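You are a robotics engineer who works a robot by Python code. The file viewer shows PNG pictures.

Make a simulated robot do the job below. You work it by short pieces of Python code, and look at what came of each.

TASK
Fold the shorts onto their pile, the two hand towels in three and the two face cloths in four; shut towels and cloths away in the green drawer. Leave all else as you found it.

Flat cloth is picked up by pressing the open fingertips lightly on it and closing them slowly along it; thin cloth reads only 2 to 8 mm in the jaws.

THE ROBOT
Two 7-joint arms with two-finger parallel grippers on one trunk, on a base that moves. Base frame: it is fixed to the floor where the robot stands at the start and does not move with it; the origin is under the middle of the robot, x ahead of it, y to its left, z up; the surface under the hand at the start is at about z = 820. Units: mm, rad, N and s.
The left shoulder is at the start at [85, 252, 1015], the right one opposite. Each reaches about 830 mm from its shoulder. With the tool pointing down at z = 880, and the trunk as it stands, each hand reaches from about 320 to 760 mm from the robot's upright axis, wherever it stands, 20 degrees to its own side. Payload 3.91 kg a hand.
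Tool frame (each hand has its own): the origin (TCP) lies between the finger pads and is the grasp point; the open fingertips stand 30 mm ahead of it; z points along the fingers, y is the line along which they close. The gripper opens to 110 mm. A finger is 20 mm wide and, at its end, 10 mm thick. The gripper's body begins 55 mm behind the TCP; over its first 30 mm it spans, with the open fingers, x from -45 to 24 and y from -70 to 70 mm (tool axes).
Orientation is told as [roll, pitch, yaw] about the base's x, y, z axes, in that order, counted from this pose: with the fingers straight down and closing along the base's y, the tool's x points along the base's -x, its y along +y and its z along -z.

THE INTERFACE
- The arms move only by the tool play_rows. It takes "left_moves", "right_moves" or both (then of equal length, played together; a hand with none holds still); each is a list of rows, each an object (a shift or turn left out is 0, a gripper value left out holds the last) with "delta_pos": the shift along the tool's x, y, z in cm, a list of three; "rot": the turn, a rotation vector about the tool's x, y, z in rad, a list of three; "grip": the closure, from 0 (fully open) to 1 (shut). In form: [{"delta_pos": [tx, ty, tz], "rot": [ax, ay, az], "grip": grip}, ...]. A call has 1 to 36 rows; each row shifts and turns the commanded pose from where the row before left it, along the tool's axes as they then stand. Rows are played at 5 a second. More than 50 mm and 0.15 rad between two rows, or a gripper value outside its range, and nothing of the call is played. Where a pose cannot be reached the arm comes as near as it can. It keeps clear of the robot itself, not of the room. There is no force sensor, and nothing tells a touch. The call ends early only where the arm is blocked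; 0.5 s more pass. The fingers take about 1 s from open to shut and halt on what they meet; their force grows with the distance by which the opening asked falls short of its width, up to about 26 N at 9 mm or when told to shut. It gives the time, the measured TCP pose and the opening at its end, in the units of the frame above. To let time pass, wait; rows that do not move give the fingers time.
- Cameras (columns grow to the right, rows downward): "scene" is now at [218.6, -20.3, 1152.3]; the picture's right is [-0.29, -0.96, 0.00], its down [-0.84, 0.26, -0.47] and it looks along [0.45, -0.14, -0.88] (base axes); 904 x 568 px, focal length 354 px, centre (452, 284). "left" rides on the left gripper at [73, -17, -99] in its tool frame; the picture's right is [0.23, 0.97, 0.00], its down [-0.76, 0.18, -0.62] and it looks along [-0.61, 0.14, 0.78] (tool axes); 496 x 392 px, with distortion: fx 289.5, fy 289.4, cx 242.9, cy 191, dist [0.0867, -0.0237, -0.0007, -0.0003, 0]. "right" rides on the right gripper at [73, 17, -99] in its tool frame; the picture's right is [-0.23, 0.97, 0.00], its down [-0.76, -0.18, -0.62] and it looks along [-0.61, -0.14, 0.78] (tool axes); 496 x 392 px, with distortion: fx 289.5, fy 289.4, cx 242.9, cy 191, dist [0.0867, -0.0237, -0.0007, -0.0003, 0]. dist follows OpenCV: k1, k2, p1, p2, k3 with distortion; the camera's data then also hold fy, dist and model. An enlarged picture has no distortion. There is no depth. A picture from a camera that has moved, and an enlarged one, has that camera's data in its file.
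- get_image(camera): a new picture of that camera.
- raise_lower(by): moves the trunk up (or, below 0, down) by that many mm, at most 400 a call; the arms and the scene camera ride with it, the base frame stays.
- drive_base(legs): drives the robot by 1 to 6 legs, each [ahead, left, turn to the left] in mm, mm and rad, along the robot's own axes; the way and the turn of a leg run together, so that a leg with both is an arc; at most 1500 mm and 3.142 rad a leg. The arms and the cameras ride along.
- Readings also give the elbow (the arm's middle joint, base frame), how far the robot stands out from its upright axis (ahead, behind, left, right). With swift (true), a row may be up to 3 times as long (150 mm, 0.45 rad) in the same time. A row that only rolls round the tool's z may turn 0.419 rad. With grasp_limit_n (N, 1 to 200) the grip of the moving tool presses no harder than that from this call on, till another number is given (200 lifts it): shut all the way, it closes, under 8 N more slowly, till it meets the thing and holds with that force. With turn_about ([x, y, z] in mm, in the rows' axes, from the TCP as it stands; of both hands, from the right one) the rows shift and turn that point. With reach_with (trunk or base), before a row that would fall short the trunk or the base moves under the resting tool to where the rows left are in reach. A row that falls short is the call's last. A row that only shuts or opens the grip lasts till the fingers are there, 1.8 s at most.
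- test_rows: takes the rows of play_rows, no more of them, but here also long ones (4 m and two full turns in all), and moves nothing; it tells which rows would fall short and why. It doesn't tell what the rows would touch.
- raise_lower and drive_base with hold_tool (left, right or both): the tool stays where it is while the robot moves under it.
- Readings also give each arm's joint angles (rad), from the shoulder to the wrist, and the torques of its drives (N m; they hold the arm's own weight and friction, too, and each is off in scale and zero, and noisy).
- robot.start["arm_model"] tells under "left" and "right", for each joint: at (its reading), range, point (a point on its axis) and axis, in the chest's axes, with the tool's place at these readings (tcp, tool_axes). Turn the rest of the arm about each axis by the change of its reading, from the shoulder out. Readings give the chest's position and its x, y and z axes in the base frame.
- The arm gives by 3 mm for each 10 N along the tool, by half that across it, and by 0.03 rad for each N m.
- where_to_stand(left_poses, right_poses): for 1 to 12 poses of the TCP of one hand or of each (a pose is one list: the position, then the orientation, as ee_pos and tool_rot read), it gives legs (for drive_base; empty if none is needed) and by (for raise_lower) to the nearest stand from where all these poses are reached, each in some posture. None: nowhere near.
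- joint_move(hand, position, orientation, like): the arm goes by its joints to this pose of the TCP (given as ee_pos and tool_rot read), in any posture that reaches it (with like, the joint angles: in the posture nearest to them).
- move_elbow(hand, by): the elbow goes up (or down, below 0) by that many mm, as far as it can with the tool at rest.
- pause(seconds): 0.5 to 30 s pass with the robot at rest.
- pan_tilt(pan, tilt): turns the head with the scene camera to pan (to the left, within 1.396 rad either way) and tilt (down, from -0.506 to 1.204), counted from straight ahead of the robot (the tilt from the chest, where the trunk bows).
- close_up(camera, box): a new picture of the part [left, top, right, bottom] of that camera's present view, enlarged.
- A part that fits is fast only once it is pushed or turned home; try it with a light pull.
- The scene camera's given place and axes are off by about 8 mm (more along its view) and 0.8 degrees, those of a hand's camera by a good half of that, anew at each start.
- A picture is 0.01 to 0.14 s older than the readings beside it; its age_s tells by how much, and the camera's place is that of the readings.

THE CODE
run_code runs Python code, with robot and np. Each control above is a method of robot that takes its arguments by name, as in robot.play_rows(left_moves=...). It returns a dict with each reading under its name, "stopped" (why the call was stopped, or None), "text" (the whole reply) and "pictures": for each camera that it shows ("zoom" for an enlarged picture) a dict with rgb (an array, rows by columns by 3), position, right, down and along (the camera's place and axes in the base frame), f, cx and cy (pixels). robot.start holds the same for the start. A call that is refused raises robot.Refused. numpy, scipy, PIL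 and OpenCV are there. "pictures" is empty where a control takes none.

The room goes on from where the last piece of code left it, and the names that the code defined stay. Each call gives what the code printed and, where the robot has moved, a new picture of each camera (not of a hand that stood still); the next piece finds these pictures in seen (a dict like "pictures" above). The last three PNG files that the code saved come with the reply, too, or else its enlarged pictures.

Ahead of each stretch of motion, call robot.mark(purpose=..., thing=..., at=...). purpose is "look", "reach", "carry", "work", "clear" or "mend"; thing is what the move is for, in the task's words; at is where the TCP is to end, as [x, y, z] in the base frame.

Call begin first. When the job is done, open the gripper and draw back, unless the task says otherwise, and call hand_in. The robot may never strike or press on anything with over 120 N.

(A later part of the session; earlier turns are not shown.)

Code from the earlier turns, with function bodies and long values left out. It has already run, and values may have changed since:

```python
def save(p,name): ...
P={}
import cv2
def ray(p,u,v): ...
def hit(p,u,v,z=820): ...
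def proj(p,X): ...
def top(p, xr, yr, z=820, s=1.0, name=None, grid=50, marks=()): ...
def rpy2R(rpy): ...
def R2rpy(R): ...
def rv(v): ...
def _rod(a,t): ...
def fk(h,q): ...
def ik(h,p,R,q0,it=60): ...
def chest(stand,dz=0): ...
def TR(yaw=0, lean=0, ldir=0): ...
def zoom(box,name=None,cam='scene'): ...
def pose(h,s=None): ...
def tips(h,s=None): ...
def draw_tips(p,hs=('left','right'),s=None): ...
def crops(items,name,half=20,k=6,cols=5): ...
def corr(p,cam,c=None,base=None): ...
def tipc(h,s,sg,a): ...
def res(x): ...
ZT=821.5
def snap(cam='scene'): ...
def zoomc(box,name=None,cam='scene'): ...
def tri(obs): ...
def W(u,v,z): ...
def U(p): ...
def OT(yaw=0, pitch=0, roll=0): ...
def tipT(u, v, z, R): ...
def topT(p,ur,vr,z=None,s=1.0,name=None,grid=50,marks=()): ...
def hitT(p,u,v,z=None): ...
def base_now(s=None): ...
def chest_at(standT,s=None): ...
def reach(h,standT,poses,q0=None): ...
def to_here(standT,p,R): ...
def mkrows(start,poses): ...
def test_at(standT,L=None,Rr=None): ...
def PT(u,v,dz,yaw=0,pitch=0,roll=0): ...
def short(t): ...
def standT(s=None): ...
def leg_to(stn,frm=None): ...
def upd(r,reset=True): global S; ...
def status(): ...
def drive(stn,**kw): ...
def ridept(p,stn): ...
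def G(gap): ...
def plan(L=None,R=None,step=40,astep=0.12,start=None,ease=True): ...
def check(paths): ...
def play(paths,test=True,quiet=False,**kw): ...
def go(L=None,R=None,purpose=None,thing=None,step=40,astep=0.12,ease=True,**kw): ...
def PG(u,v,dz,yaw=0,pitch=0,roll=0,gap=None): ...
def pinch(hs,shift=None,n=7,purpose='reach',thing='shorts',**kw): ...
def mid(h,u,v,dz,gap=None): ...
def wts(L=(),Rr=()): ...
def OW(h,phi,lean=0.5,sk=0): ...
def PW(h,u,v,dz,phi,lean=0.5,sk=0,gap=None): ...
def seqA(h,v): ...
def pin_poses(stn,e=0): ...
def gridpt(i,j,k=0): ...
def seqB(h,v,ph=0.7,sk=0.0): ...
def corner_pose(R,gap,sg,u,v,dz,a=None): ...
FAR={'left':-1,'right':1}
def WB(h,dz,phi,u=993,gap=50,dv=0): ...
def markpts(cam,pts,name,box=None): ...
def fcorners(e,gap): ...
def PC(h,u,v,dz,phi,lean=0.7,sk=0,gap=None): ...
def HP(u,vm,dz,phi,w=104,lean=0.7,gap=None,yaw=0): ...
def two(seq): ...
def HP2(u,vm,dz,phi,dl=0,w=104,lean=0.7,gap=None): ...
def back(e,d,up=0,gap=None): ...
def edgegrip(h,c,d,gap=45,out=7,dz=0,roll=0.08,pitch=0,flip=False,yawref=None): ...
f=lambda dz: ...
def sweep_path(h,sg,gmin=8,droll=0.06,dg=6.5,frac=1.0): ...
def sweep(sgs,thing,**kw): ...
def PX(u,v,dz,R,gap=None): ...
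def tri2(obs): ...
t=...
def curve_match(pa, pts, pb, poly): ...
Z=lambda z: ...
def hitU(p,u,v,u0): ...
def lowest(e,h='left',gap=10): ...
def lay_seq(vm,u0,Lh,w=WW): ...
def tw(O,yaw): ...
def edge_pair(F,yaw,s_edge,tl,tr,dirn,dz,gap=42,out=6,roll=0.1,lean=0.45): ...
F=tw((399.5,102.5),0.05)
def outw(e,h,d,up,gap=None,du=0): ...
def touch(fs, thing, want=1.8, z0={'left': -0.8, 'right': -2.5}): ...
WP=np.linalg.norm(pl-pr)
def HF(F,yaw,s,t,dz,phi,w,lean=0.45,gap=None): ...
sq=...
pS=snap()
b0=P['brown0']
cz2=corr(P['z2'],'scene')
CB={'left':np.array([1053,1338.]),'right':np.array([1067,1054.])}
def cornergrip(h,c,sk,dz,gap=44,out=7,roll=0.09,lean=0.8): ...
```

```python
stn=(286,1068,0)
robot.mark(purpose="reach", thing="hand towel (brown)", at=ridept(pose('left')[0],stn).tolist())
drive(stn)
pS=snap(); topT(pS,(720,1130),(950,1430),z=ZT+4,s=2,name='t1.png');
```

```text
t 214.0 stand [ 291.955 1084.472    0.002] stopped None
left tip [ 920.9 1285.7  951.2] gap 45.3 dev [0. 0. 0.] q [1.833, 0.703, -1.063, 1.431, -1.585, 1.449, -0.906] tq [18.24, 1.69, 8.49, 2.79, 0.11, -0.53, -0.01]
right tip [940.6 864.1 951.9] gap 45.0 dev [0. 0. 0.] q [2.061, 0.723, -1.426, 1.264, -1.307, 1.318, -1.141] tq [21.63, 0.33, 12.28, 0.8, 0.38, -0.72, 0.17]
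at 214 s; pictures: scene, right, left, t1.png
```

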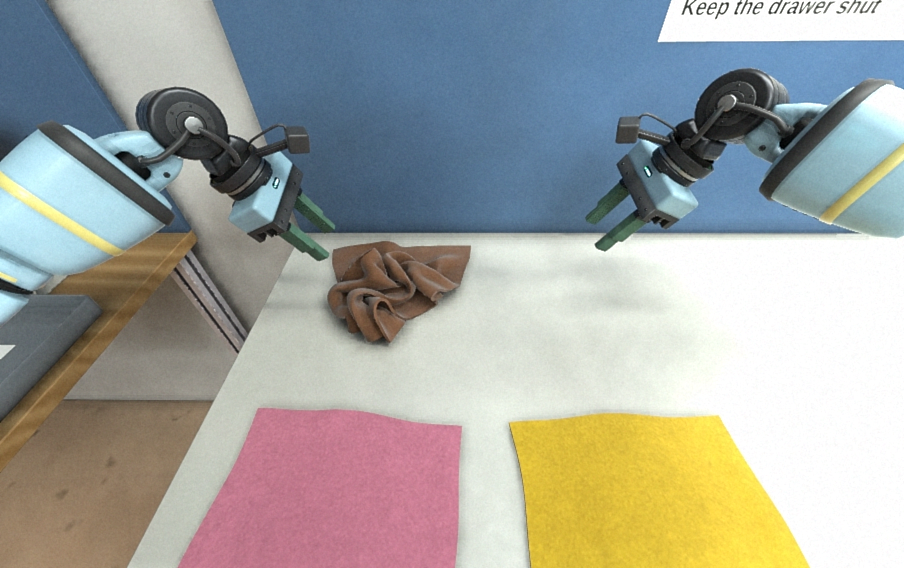

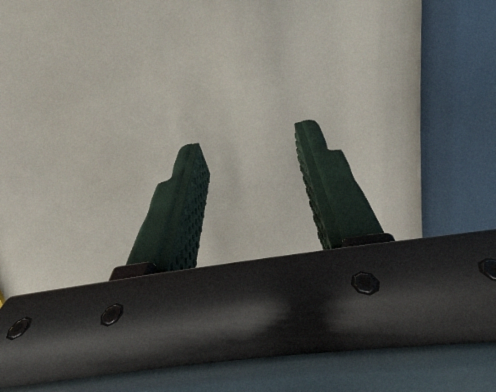

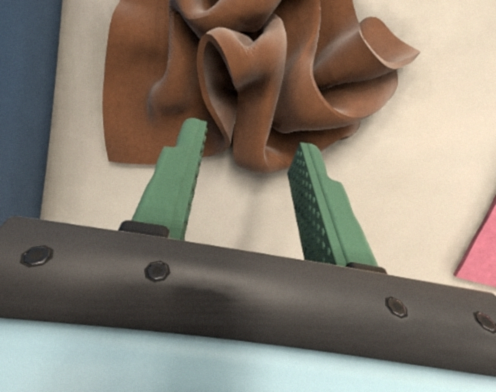

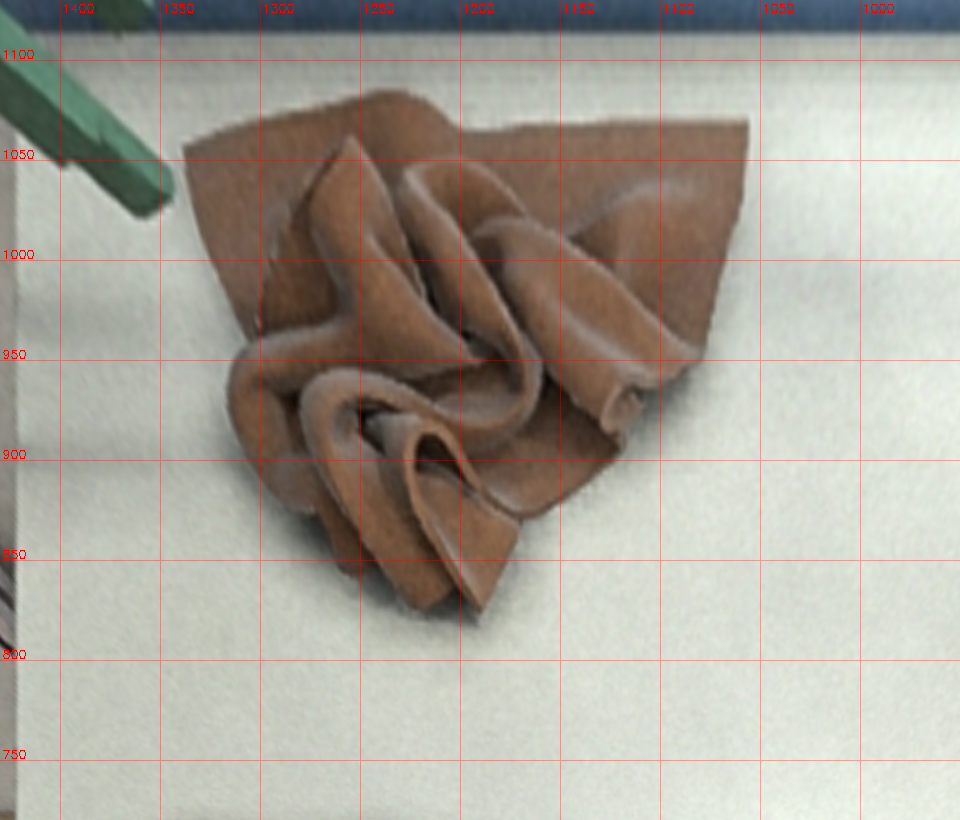

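```python
print('neighbour table corner',hitU(pS,193,233,1120),hitT(pS,0,440,ZT))
pL=snap('left'); print(hitT(pL,107,161,ZT+4),hitT(pS,333,249.5,ZT+4),hitT(pS,470.5,246,ZT+4))
CB={'left':np.array([1055,1338.]),'right':np.array([1067,1056.])}
L=[cornergrip('left',CB['left']+[-35,10],0.6,105,lean=0.7),cornergrip('left',CB['left'],0.85,25)]; Rr=[cornergrip('right',CB['right']+[-40,-60],0.6,90,lean=0.7),cornergrip('right',CB['right'],0.85,25)]
print(lowest(cornergrip('left',CB['left'],0.85,0),'left',44))
go(L,Rr,purpose='reach',thing='hand towel (brown)',step=[35,22])
zl=markpts('left',fcorners(cornergrip('left',CB['left'],0.85,0),44),'a.png',[110,30,410,267]);zr=markpts('right',fcorners(cornergrip('right',CB['right'],0.85,0),44),'b.png',[110,30,410,267]);
```

```text
neighbour table corner [1120.    1668.019  819.3  ] [ 668.389 1678.762  821.5  ]
[1058.088 1340.262  825.5  ] [1055.256 1338.275  825.5  ] [1066.907 1055.454  825.5  ]
[ -0.7  29.7 127.3  96.8]
t 216.8 stand [ 291.961 1084.571    0.002] stopped None
left tip [1051.  1322.9  855.9] gap 45.3 dev [0.1 0.2 0.3] q [1.66, 0.546, -0.976, 0.923, -1.593, 0.965, -0.571] tq [19.14, 2.77, 6.46, 4.3, 0.13, -0.84, -0.01]
right tip [1062.4 1072.   855.3] gap 45.0 dev [-0.5  0.7 -0.3] q [1.883, 0.171, -1.501, 0.78, -1.511, 0.677, -0.185] tq [25.46, -0.3, 9.83, 1.99, 0.16, -1.09, 0.11]
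at 217 s; pictures: scene, right, left, a.png, b.png
```

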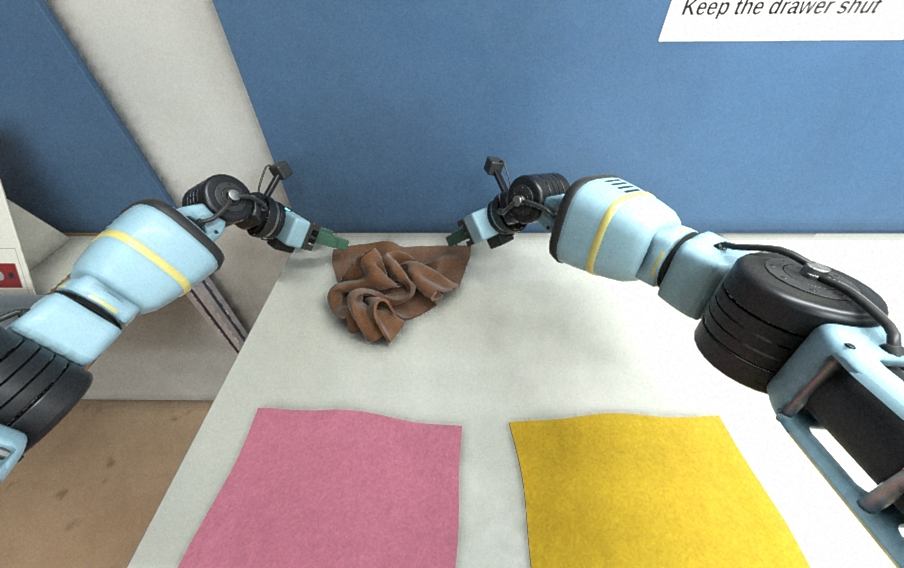

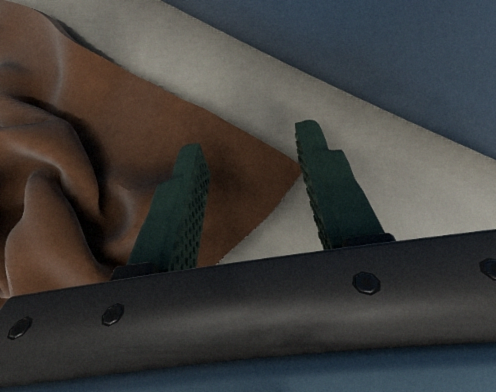

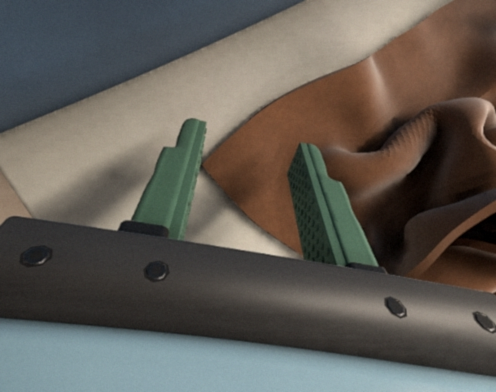

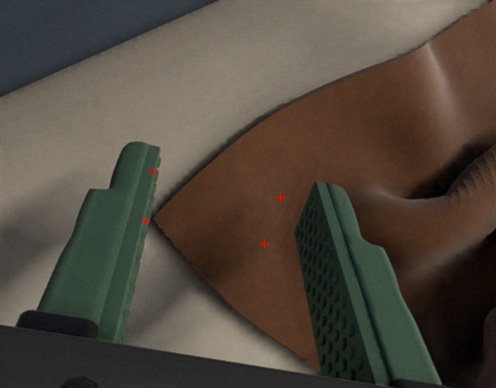

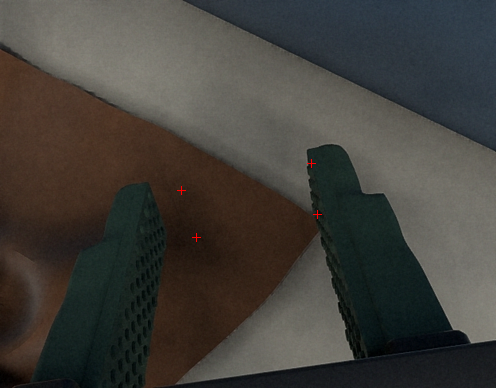

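```python
CB={'left':hitT(zl,152,217,ZT+4)[:2],'right':hitT(zr,326,219,ZT+4)[:2]}; print(CB)
touch({h:(lambda dz,h=h:cornergrip(h,CB[h],0.85,dz,gap=48,out=6)) for h in('left','right')},'hand towel (brown)',z0={'left':-1.0,'right':-2.8})
zoom([130,60,390,265],'a.png','left');zoom([130,60,390,265],'b.png','right');
```

```text
{'left': array([1058.877, 1341.338]), 'right': array([1071.016, 1046.812])}
give {'left': np.float64(0.7817786880427775), 'right': np.float64(1.4817786880427093)}
give {'left': np.float64(1.7999999999999545), 'right': np.float64(1.4817786880427093)}
{'left': np.float64(-2.0182213119572223), 'right': -2.8}
at 219 s; pictures: scene, right, left, a.png, b.png
```

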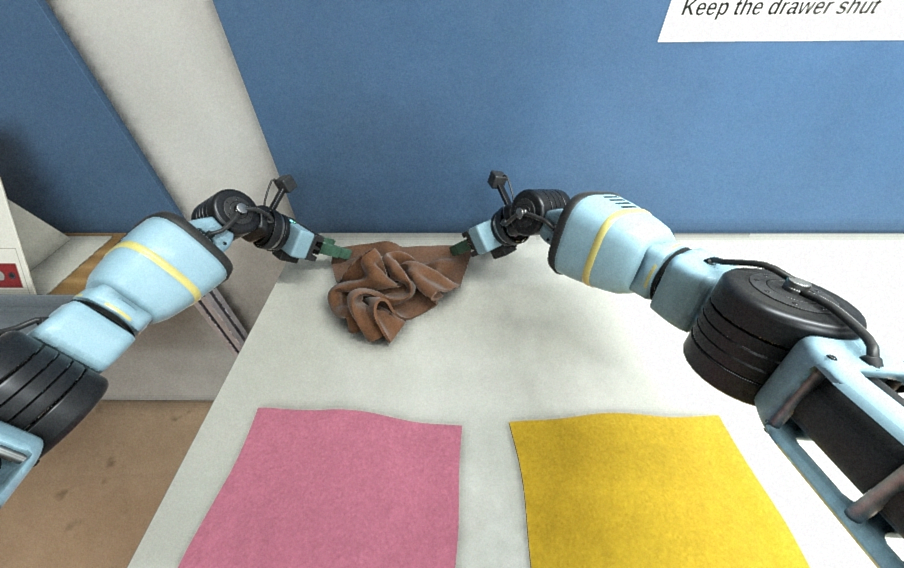

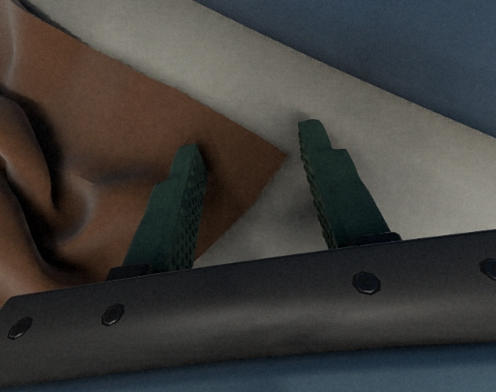

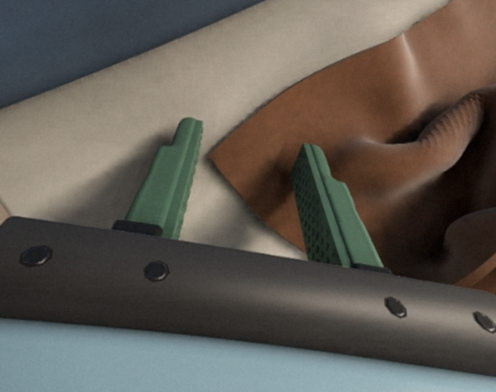

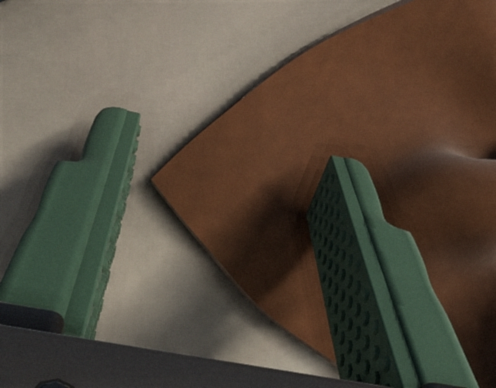

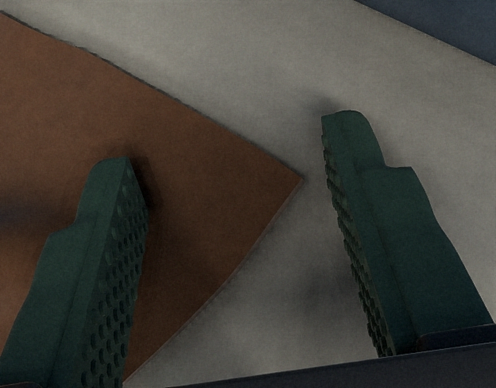

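```python
sweep(FAR,'hand towel (brown)',dg=9)
zoom([130,60,390,265],'a.png','left');zoom([130,60,390,265],'b.png','right');
```

```text
t 221.0 stand [ 291.961 1084.571    0.004] stopped None
left tip [1039.6 1309.   831.1] gap 4.5 dev [-0.3 -0.1  0.7] q [1.611, 0.536, -0.969, 0.934, -1.567, 0.946, -0.559] tq [17.73, 3.47, 4.86, 4.6, 0.02, -0.4, -0.07]
right tip [1051.7 1079.4  829.7] gap 3.3 dev [-0.3  0.5  0.2] q [1.829, 0.164, -1.478, 0.771, -1.48, 0.661, -0.206] tq [22.27, 0.09, 8.78, 1.36, 0.18, -0.67, 0.08]
at 221 s; pictures: scene, right, left, a.png, b.png
```

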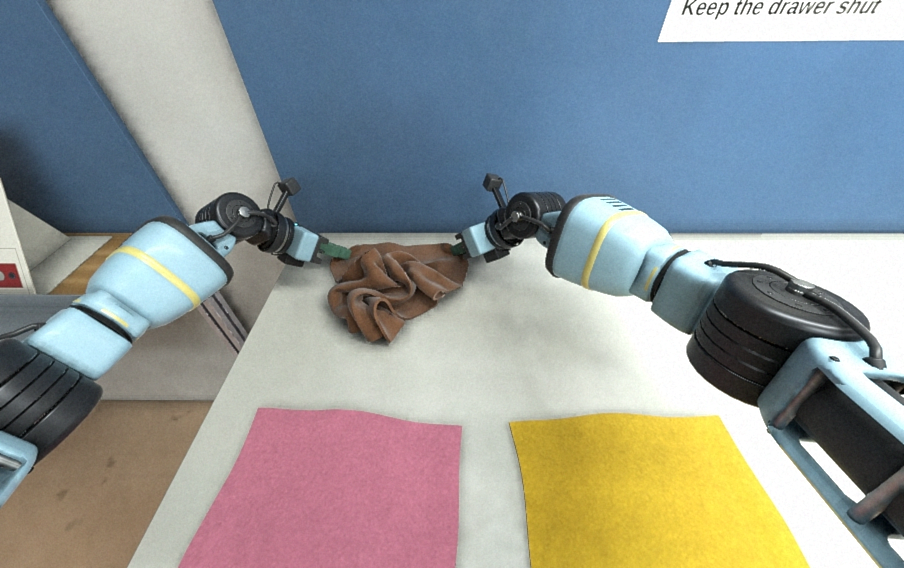

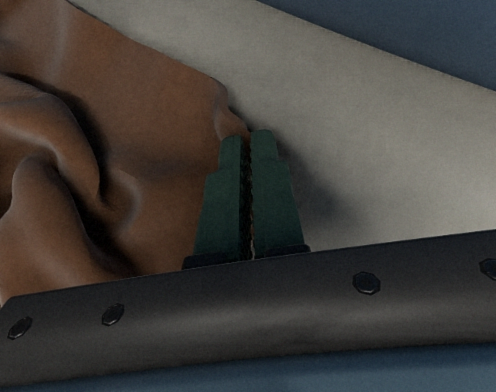

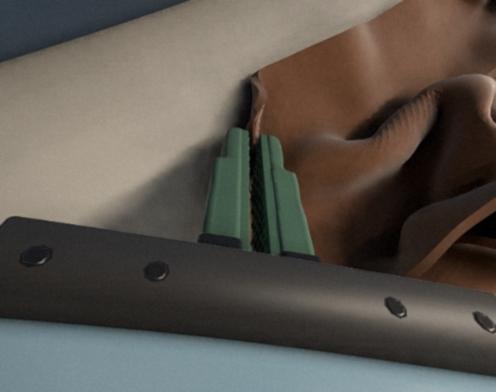

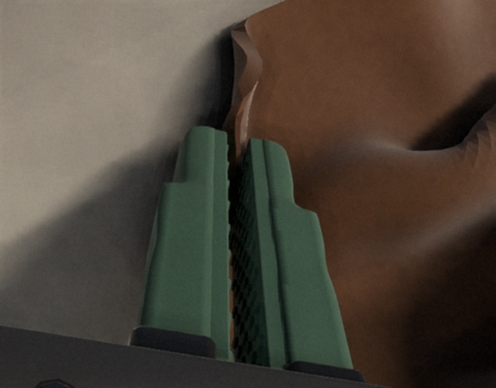

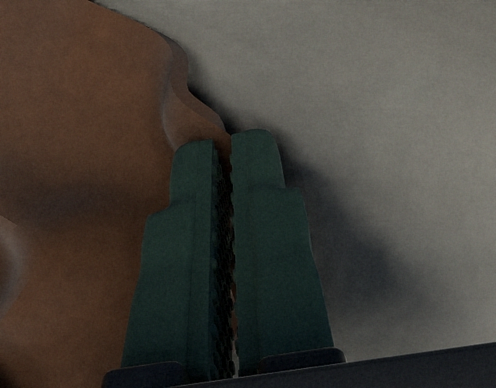

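```python
L=[PC('left',1028,1311,60,-0.1,0.8,0.75),PC('left',950,1312,260,0.25,0.75,0.35),PC('left',850,1300,530,0.45,0.75,0.05)]
Rr=[PC('right',1036,1076,60,-0.1,0.8,0.75),PC('right',950,1070,260,0.25,0.75,0.35),PC('right',850,1056,530,0.45,0.75,0.05)]
go(L,Rr,purpose='carry',thing='hand towel (brown)',step=[18,32,34])
```

```text
t 225.4 stand [ 291.961 1084.571    0.002] stopped None
left tip [ 849.6 1299.4 1351.9] gap 4.5 dev [-0.4 -0.6  0.4] q [2.461, 0.593, -0.789, 1.101, -1.337, 1.801, -0.888] tq [15.98, -1.45, 5.07, 1.74, -0.01, -0.97, -0.17]
right tip [ 850.  1056.  1351.1] gap 2.7 dev [ 0.   0.1 -0.4] q [2.644, 0.384, -1.213, 1.143, -1.159, 1.426, -0.693] tq [18.45, -0.42, 9.99, -1.79, 0.17, -1.3, 0.2]
at 226 s; pictures: scene, right, left
```

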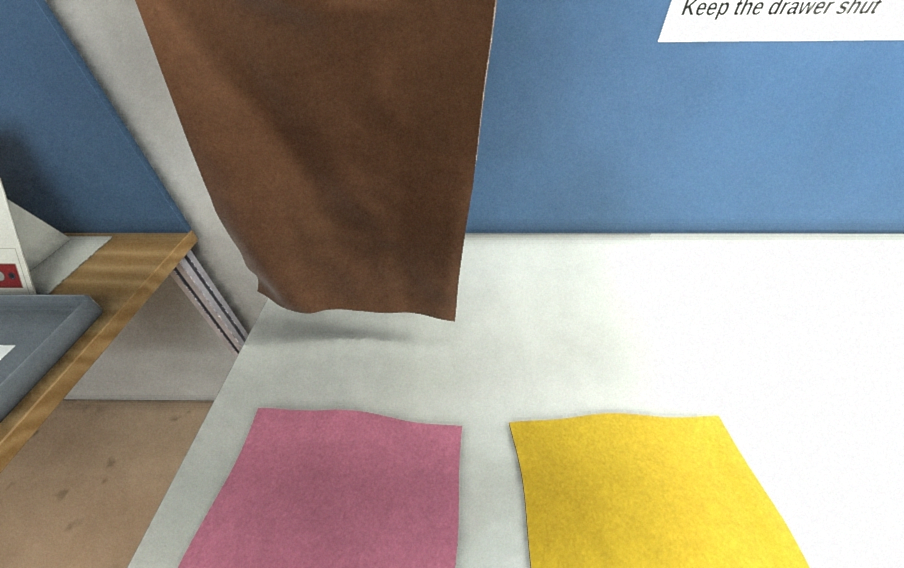

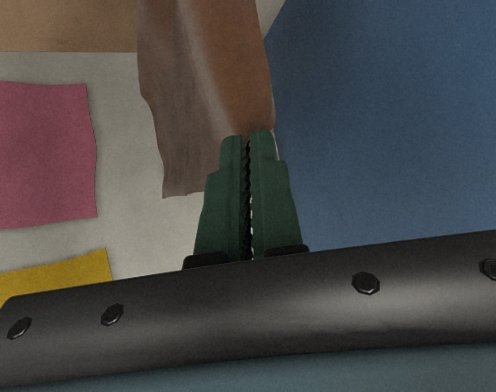

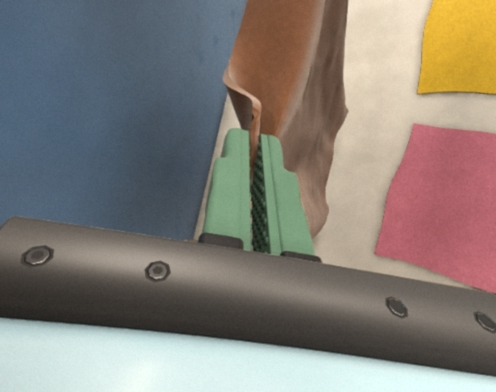

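```python
zoom([170,50,330,176],'a.png','left');zoom([170,50,330,176],'b.png','right')
stn=(45,430,0)
robot.mark(purpose="carry", thing="hand towel (brown)", at=ridept(pose('left')[0],stn).tolist())
drive(stn)
```

```text
t 233.4 stand [ 39.839 416.676   0.002] stopped None
left tip [ 601.   630.6 1351.6] gap 4.5 dev [0. 0. 0.] q [2.459, 0.595, -0.789, 1.105, -1.337, 1.799, -0.888] tq [16.21, -1.75, 4.75, 1.52, -0.02, -0.82, -0.13]
right tip [ 601.2  386.7 1351. ] gap 2.7 dev [0. 0. 0.] q [2.642, 0.384, -1.213, 1.145, -1.159, 1.424, -0.691] tq [18.41, -0.5, 9.31, -1.26, 0.12, -1.13, 0.08]
at 234 s; pictures: scene, right, left, a.png, b.png
```

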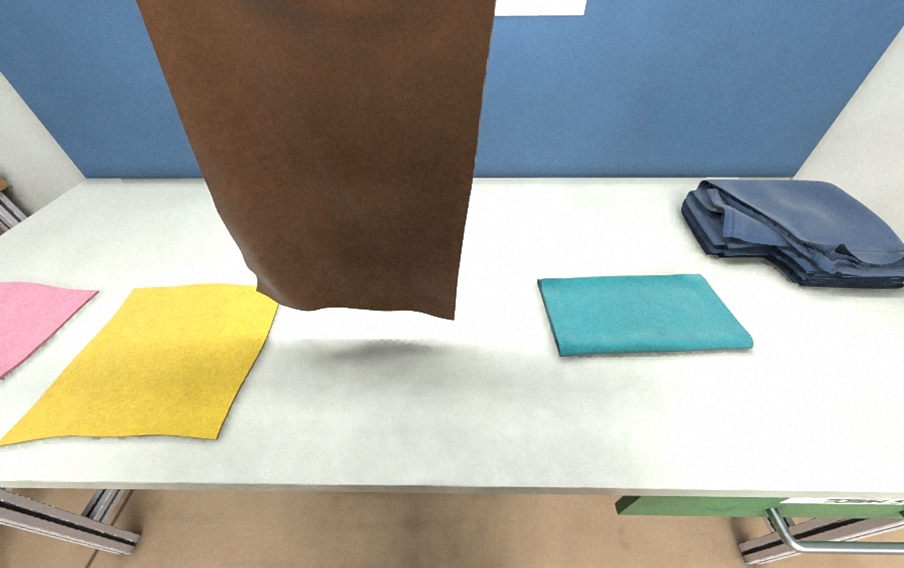

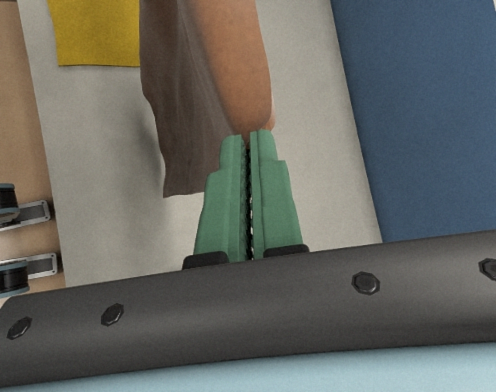

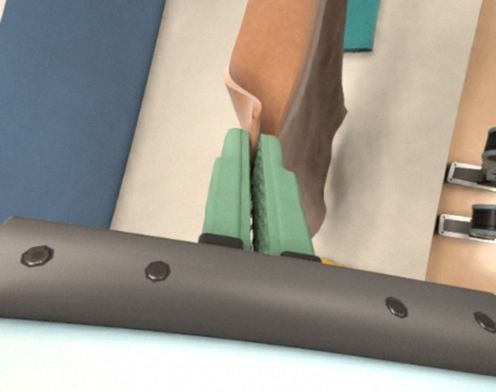

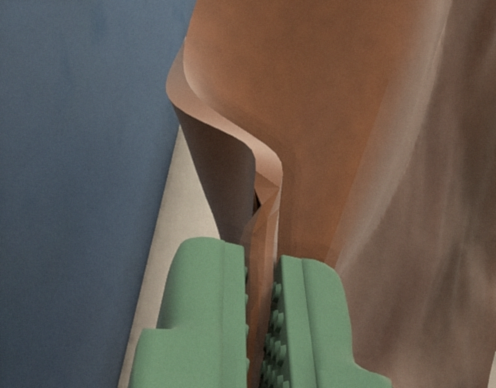

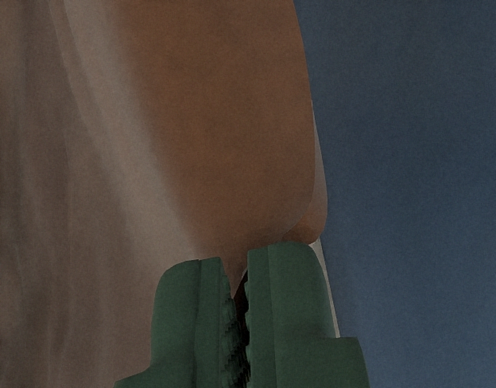

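```python
pS=snap();pR=snap('right');pL=snap('left')
print(tri2([(pS,454,319),(pR,164,196)]),hitU(pS,257,291,615),hitU(pS,300,310,590),hitU(pS,380,310,590))
zoom([230,240,490,340],'a.png');
```

```text
(array([575.6, 419.9, 883.2]), [array([-0.7, -0.2]), array([-0.1,  0.6])]) [615.    720.254 900.304] [590.    650.791 885.306] [590.    529.911 885.951]
at 236 s; pictures: a.png
```

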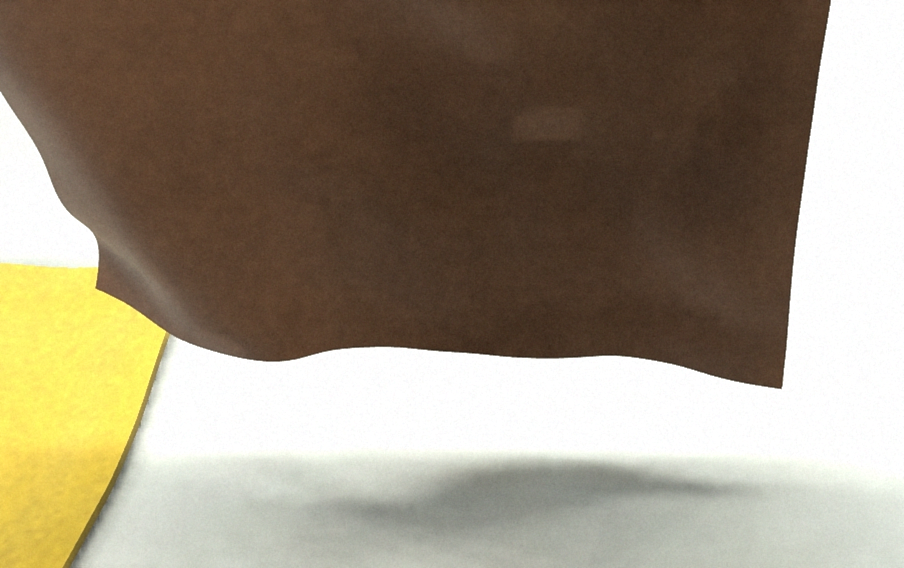

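```python
WB2=245
go(*two([HP2(500,525,515,0.25,-15,WB2,0.75),HP2(425,530,492,0.08,-26,WB2,0.75)]),purpose='carry',thing='hand towel (brown)',step=26)
pS=snap();pR=snap('right');pL=snap('left')
```

```text
NOT PLAYED: right hand would fall short: row 8 (row 8: the arm would meet the robot's body; short by 12.0 mm and 0.035 rad; the last pose is in reach with the trunk moved by 50.0 mm; with reach_with the robot looks for a place from which the rows are in reach)
Traceback (most recent call last):
  File "code97", line 2, in <module>
    go(*two([HP2(500,525,515,0.25,-15,WB2,0.75),HP2(425,530,492,0.08,-26,WB2,0.75)]),purpose='carry',thing='hand towel (brown)',step=26)
    ~~^^^^^^^^^^^^^^^^^^^^^^^^^^^^^^^^^^^^^^^^^^^^^^^^^^^^^^^^^^^^^^^^^^^^^^^^^^^^^^^^^^^^^^^^^^^^^^^^^^^^^^^^^^^^^^^^^^^^^^^^^^^^^^^^^^
  File "code17", line 54, in go
    return play(paths,**kw)
  File "code17", line 40, in play
    if 'every row is in reach' not in t: print('NOT PLAYED:',t); raise RuntimeError('reach')
                                                                 ^^^^^^^^^^^^^^^^^^^^^^^^^^^
RuntimeError: reach
at 236 s; pictures: scene
```

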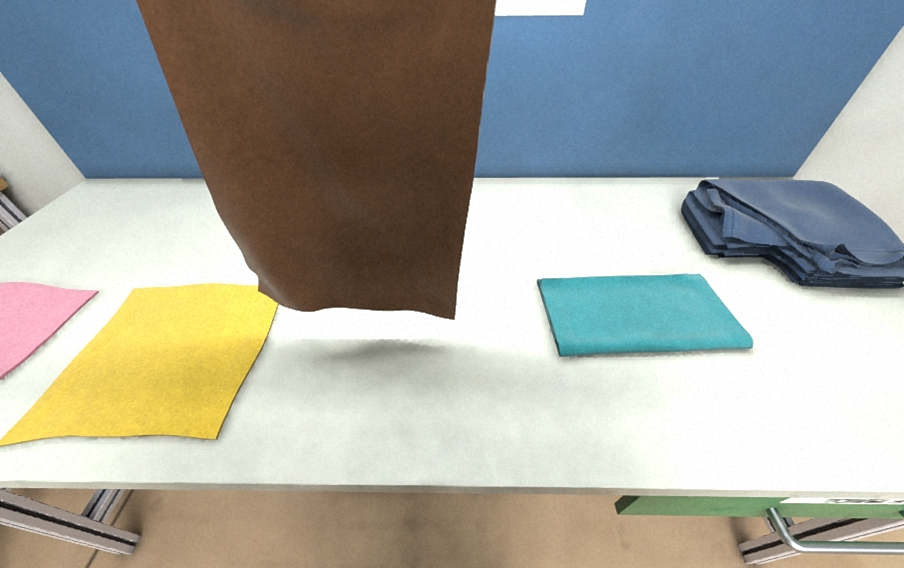

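```python
stn=(42,520,0)
sq=[HP2(500,545,515,0.25,-15,WB2,0.75),HP2(425,530,495,0.05,-26,WB2,0.75)]
t=test_at(stn,*two(sq+[HP2(392,530,480,0.0,-26,WB2,0.75),HP2(420,530,450,0.05,-26,WB2,0.75)])); print(short(t)); assert 'every row' in t
robot.mark(purpose="carry", thing="hand towel (brown)", at=ridept(pose('left')[0],stn).tolist())
drive(stn)
go(*two(sq),purpose='carry',thing='hand towel (brown)',step=28)
pS=snap();pR=snap('right');pL=snap('left')
```

```text
right hand would fall short: row 2, 3, 4 (row 2: the arm would meet the robot's body; short by 11.0 mm and 0.035 rad; another post
Traceback (most recent call last):
  File "code98", line 3, in <module>
    t=test_at(stn,*two(sq+[HP2(392,530,480,0.0,-26,WB2,0.75),HP2(420,530,450,0.05,-26,WB2,0.75)])); print(short(t)); assert 'every row' in t
                                                                                                                            ^^^^^^^^^^^^^^^^
AssertionError
at 236 s; pictures: scene
```

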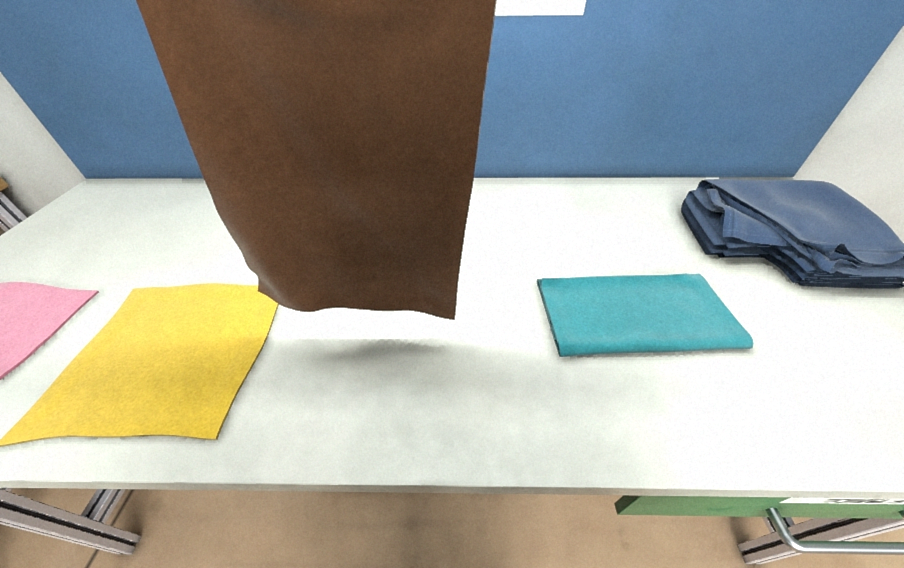

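```python
def HB(u,vm,dz,phi,dl=-26,w=245,ll=0.82,lr=0.8,du=0,gap=None):
    return [PC('left',u+du/2,vm+w/2,dz+dl/2,phi,ll,0,gap),PC('right',u-du/2,vm-w/2,dz-dl/2,phi,lr,0,gap)]
for stn in (standT(),(42,520,0),(20,520,0)):
  for lr,ph in((0.75,0),(0.9,0),(0.9,-0.15),(1.05,0)):
    sq=[HB(500,525,515,0.25,-15,lr=lr),HB(425,525,495,ph+0.05,lr=lr),HB(395,525,480,ph,lr=lr),HB(420,525,450,ph+0.05,lr=lr)]
    print(np.round(stn),lr,ph,short(test_at(stn,*two(sq)))[:150])
```

```text
[ 40. 417.   0.] 0.75 0 right hand would fall short: row 2, 3, 4 (row 2: the arm would meet the robot's body; short by 12.0 mm and 0.035 rad; the last pos
[ 40. 417.   0.] 0.9 0 right hand would fall short: row 2, 3, 4 (row 2: the arm would meet the robot's body; short by 12.0 mm and 0.035 rad; another post
[ 40. 417.   0.] 0.9 -0.15 right hand would fall short: row 3 (row 3: the arm would meet the robot's body; short by 29.0 mm and 0.052 rad; another posture of
[ 40. 417.   0.] 1.05 0 right hand would fall short: row 2, 3 (row 2: the arm would meet the robot's body; short by 11.0 mm and 0.035 rad; another posture
[ 42 520   0] 0.75 0 right hand would fall short: row 3 (row 3: the arm would meet the robot's body; short by 34.0 mm and 0.052 rad; another posture of
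[ 42 520   0] 0.9 0 every row is in reach
[ 42 520   0] 0.9 -0.15 every row is in reach
[ 42 520   0] 1.05 0 every row is in reach
[ 20 520   0] 0.75 0 every row is in reach
[ 20 520   0] 0.9 0 every row is in reach
[ 20 520   0] 0.9 -0.15 every row is in reach
[ 20 520   0] 1.05 0 every row is in reach
at 236 s; pictures: scene
```

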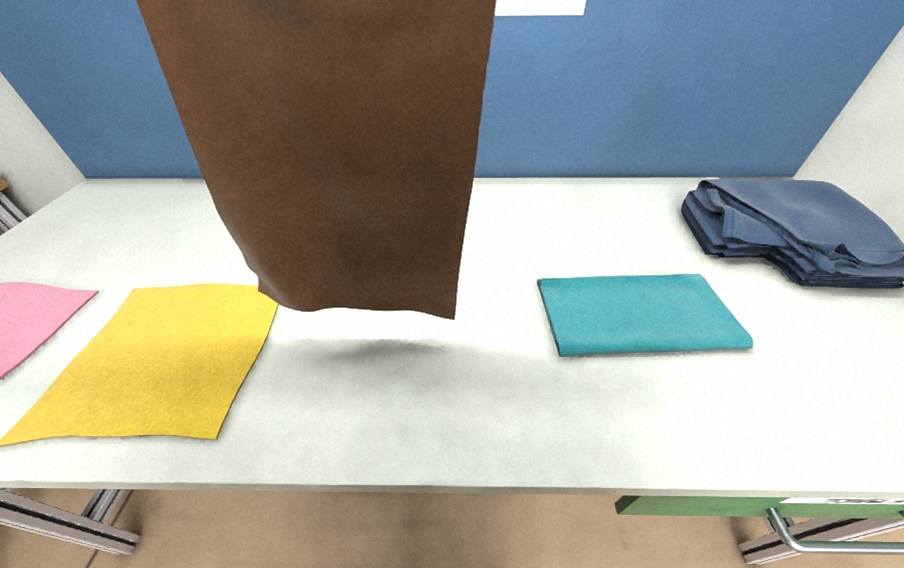

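```python
stn=(42,522,0)
robot.mark(purpose="carry", thing="hand towel (brown)", at=ridept(pose('left')[0],stn).tolist())
drive(stn)
go(*two([HB(500,545,515,0.25,-15,lr=0.85),HB(425,525,495,0.05,lr=0.9)]),purpose='carry',thing='hand towel (brown)',step=26)
pS=snap();pR=snap('right');pL=snap('left')
```

```text
t 237.8 stand [ 43.67  523.937   0.001] stopped None
left tip [ 604.5  735.9 1351.7] gap 4.5 dev [0. 0. 0.] q [2.459, 0.595, -0.789, 1.105, -1.337, 1.799, -0.888] tq [15.99, -1.69, 4.44, 1.8, 0.04, -0.85, -0.22]
right tip [ 603.6  491.9 1350.8] gap 2.7 dev [0. 0. 0.] q [2.642, 0.384, -1.213, 1.145, -1.159, 1.424, -0.691] tq [18.41, 0.65, 9.22, -2.1, 0.15, -1.24, 0.23]
t 240.8 stand [ 43.676 524.036   0.001] stopped None
left tip [ 424.8  647.3 1302.8] gap 4.5 dev [-0.3 -0.3 -0.7] q [2.313, 0.689, -0.682, 1.74, -0.939, 1.688, -0.12] tq [13.53, -1.4, 4.84, -2.12, 0.04, -0.77, -0.05]
right tip [ 425.1  402.5 1328.6] gap 2.7 dev [ 0.1 -0.1 -1. ] q [2.559, 0.822, -1.035, 1.688, -0.723, 1.473, -0.295] tq [13.88, -2.4, 9.0, -3.95, 0.24, -1.1, 0.13]
at 243 s; pictures: scene, right, left
```

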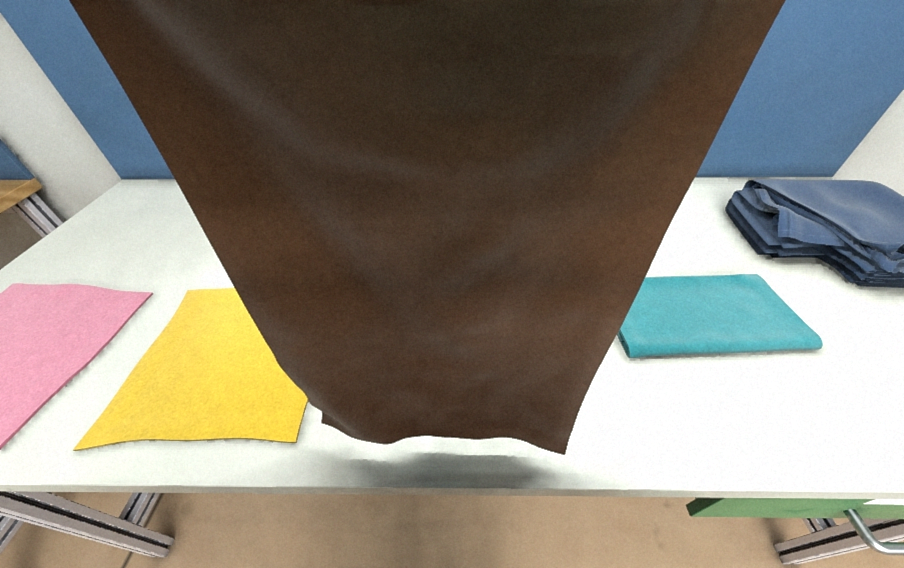

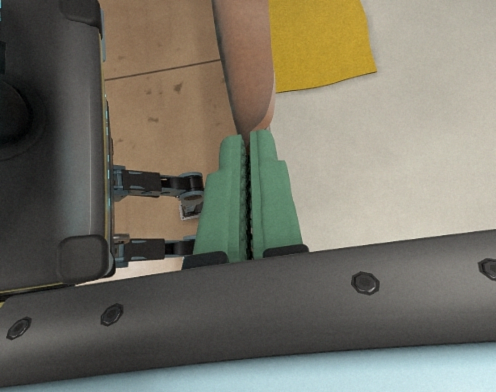

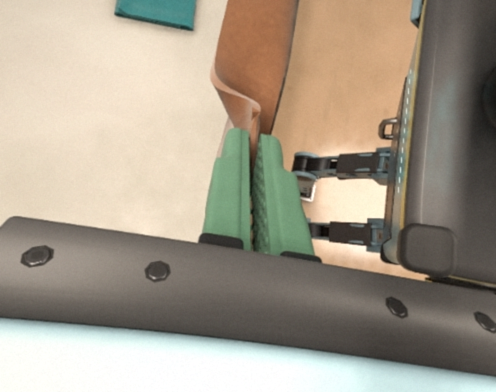

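```python
print(hitT(pS,565,453,861),hitT(pS,323,423,861))
vm=525
sq=[HB(398,vm,472,0.0,lr=0.9),HB(422,vm,445,0.05,lr=0.9),HB(525,vm,365,0.3,lr=0.85),HB(662,vm,225,0.5,ll=0.78,lr=0.78),HB(790,vm,88,0.55,dl=-16,du=-12,ll=0.72,lr=0.72)]
go(*two(sq),purpose='work',thing='hand towel (brown)',step=[16,16,30,32,30])
pS=snap(); topT(pS,(340,900),(250,800),z=ZT+4,s=1.5,name='t1.png');zoom([330,180,590,343],'a.png');
```

```text
[398.306 394.921 861.   ] [431.703 683.265 861.   ]
t 248.9 stand [ 43.67  523.937   0.001] stopped None
left tip [783.3 647.2 901.1] gap 4.2 dev [-0.6 -0.3 -0.4] q [1.669, 0.426, -0.899, 1.018, -1.611, 1.058, -1.468] tq [20.68, 1.8, 6.85, 5.2, 0.23, -0.92, -0.04]
right tip [795.9 403.3 917.1] gap 2.7 dev [-0.1  0.8 -0.4] q [1.862, 0.445, -1.258, 0.927, -1.293, 0.925, -1.518] tq [24.99, 1.13, 10.2, 3.62, 0.45, -1.03, 0.24]
at 249 s; pictures: scene, right, left, t1.png, a.png
```

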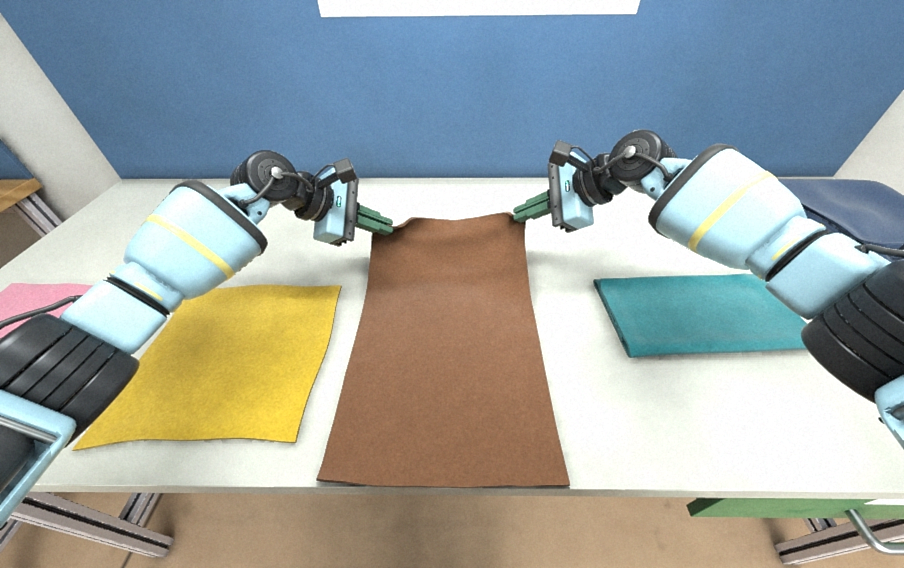

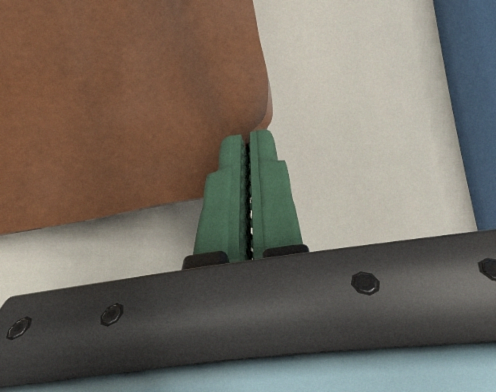

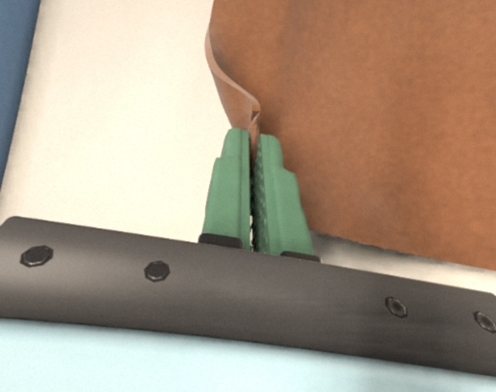

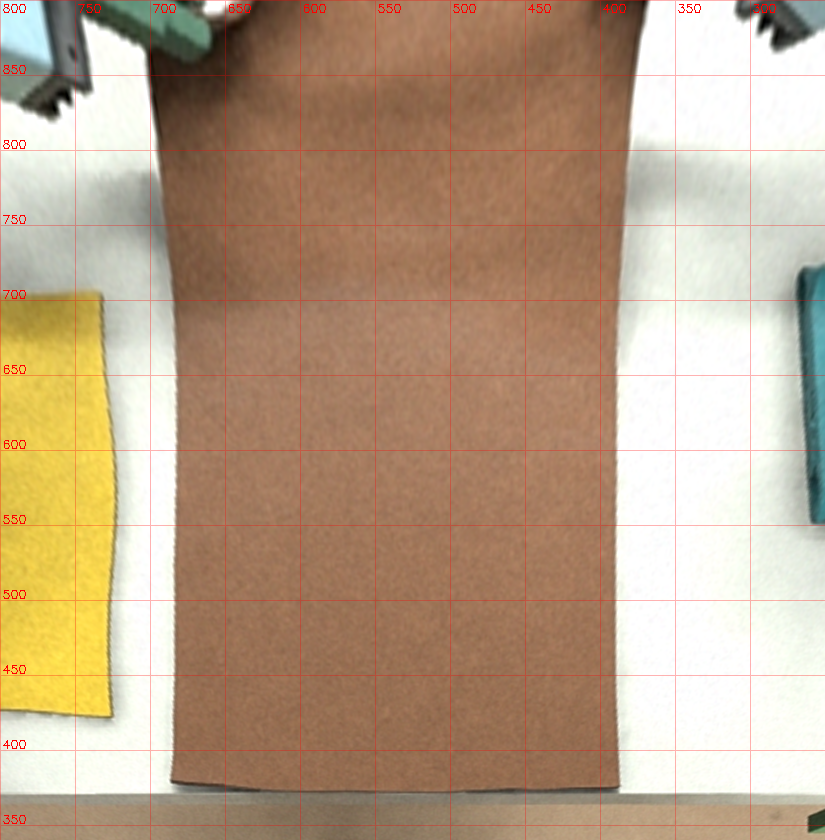

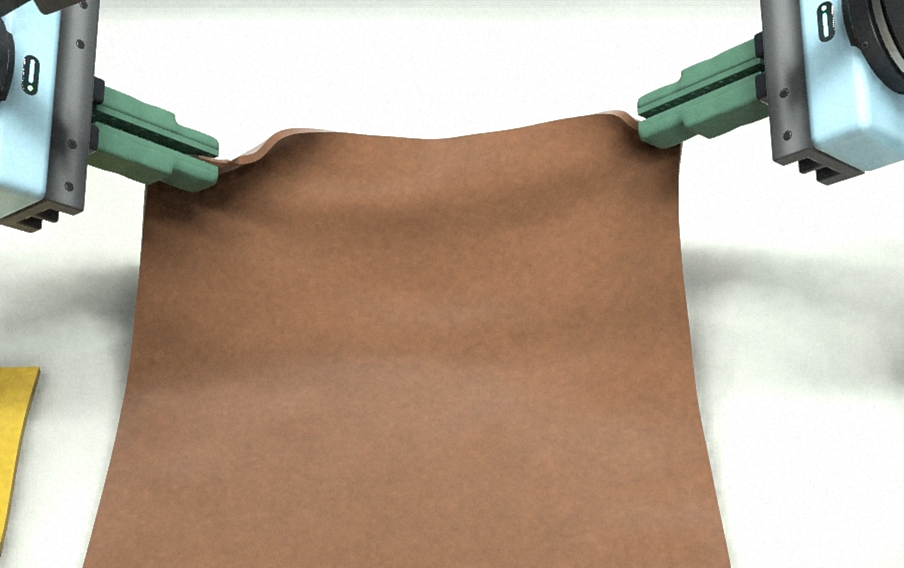

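```python
go(*two([HB(802,vm,128,0.65,dl=-16,du=-12,ll=0.72,lr=0.72)]),purpose='work',thing='hand towel (brown)',step=14,quiet=True)
pS=snap(); topT(pS,(340,900),(250,800),z=ZT+4,s=1.5,name='t1.png');
def mask_corners(p,col,ur,vr,z,tol=None):
    im=topT(p,ur,vr,z=z,s=2,grid=0); hsv=cv2.cvtColor(im,cv2.COLOR_RGB2HSV).astype(int)
    lo,hi={'brown':(3,16),'teal':(80,100),'yellow':(18,35),'pink':(160,180)}[col]
    m=((hsv[...,0]>=lo)&(hsv[...,0]<=hi)&(hsv[...,1]>55)).astype(np.uint8)
    m=cv2.morphologyEx(m,cv2.MORPH_OPEN,np.ones((3,3),np.uint8)); n,lab,stt,_=cv2.connectedComponentsWithStats(m); k=1+np.argmax(stt[1:,4])
    r,c=np.nonzero(lab==k); pts=np.c_[ur[1]-r/2,vr[1]-c/2]
    return {n:pts[np.argmax(pts@np.array(d))] for n,d in(('NL',(-1,1)),('NR',(-1,-1)),('FL',(1,1)),('FR',(1,-1)))}
print(mask_corners(pS,'brown',(372,700),(300,720),ZT+4))
```

```text
{'NL': array([412. , 679.5]), 'NR': array([414., 383.]), 'FL': array([700., 687.]), 'FR': array([700., 387.])}
at 250 s; pictures: scene, right, left, t1.png
```

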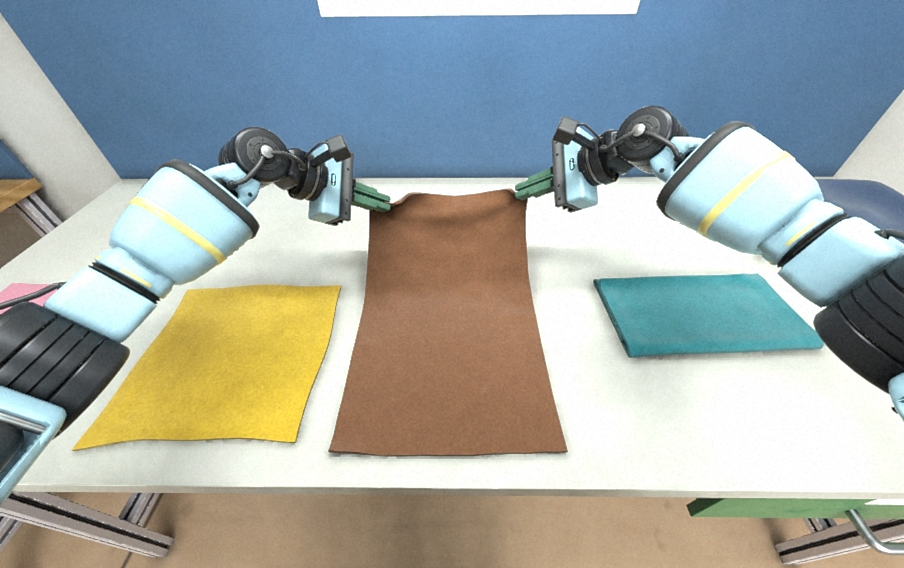

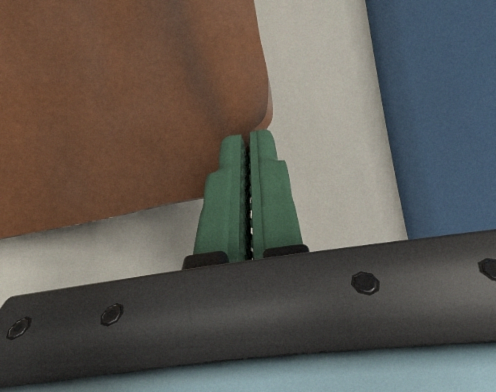

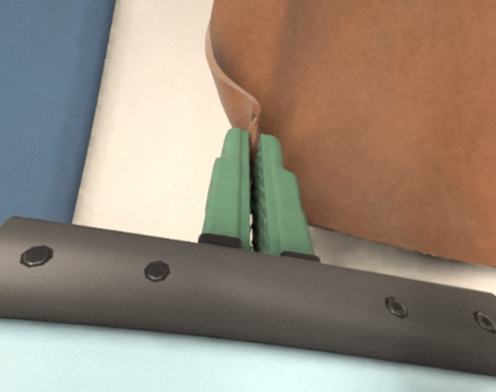

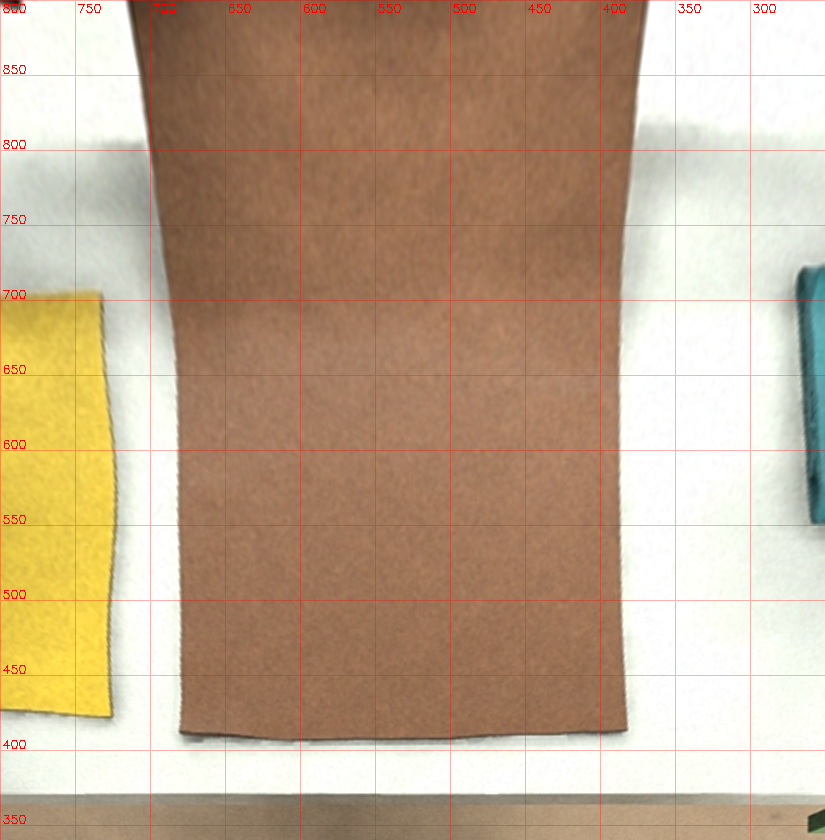

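```python
vm=524
sq=[HB(745,vm,112,0.55,dl=-20,du=0,ll=0.7,lr=0.7,w=246),HB(675,vm,68,0.55,dl=-12,du=16,ll=0.65,lr=0.65,w=246),HB(634,vm,21,0.6,dl=0,du=22,ll=0.6,lr=0.6,w=246)]
go(*two(sq),purpose='work',thing='hand towel (brown)',step=[22,22,14])
pS=snap(); topT(pS,(340,900),(250,800),z=ZT+10,s=1.5,name='t1.png');zoom([310,230,590,406],'a.png');
```

```text
t 253.2 stand [ 43.676 524.036   0.001] stopped None
left tip [645.5 646.5 842.3] gap 4.2 dev [ 0.4 -0.5 -0.2] q [1.384, 0.757, -0.995, 1.799, -2.018, 0.904, -0.899] tq [14.99, 4.26, 8.58, 4.31, -0.14, -0.82, -0.14]
right tip [623.  401.9 842.5] gap 2.7 dev [-0.1  0.8 -0.1] q [1.744, 0.878, -1.504, 1.885, -1.998, 0.641, -0.653] tq [17.67, 1.08, 12.48, 3.2, 0.05, -0.98, 0.18]
at 254 s; pictures: scene, right, left, t1.png, a.png
```

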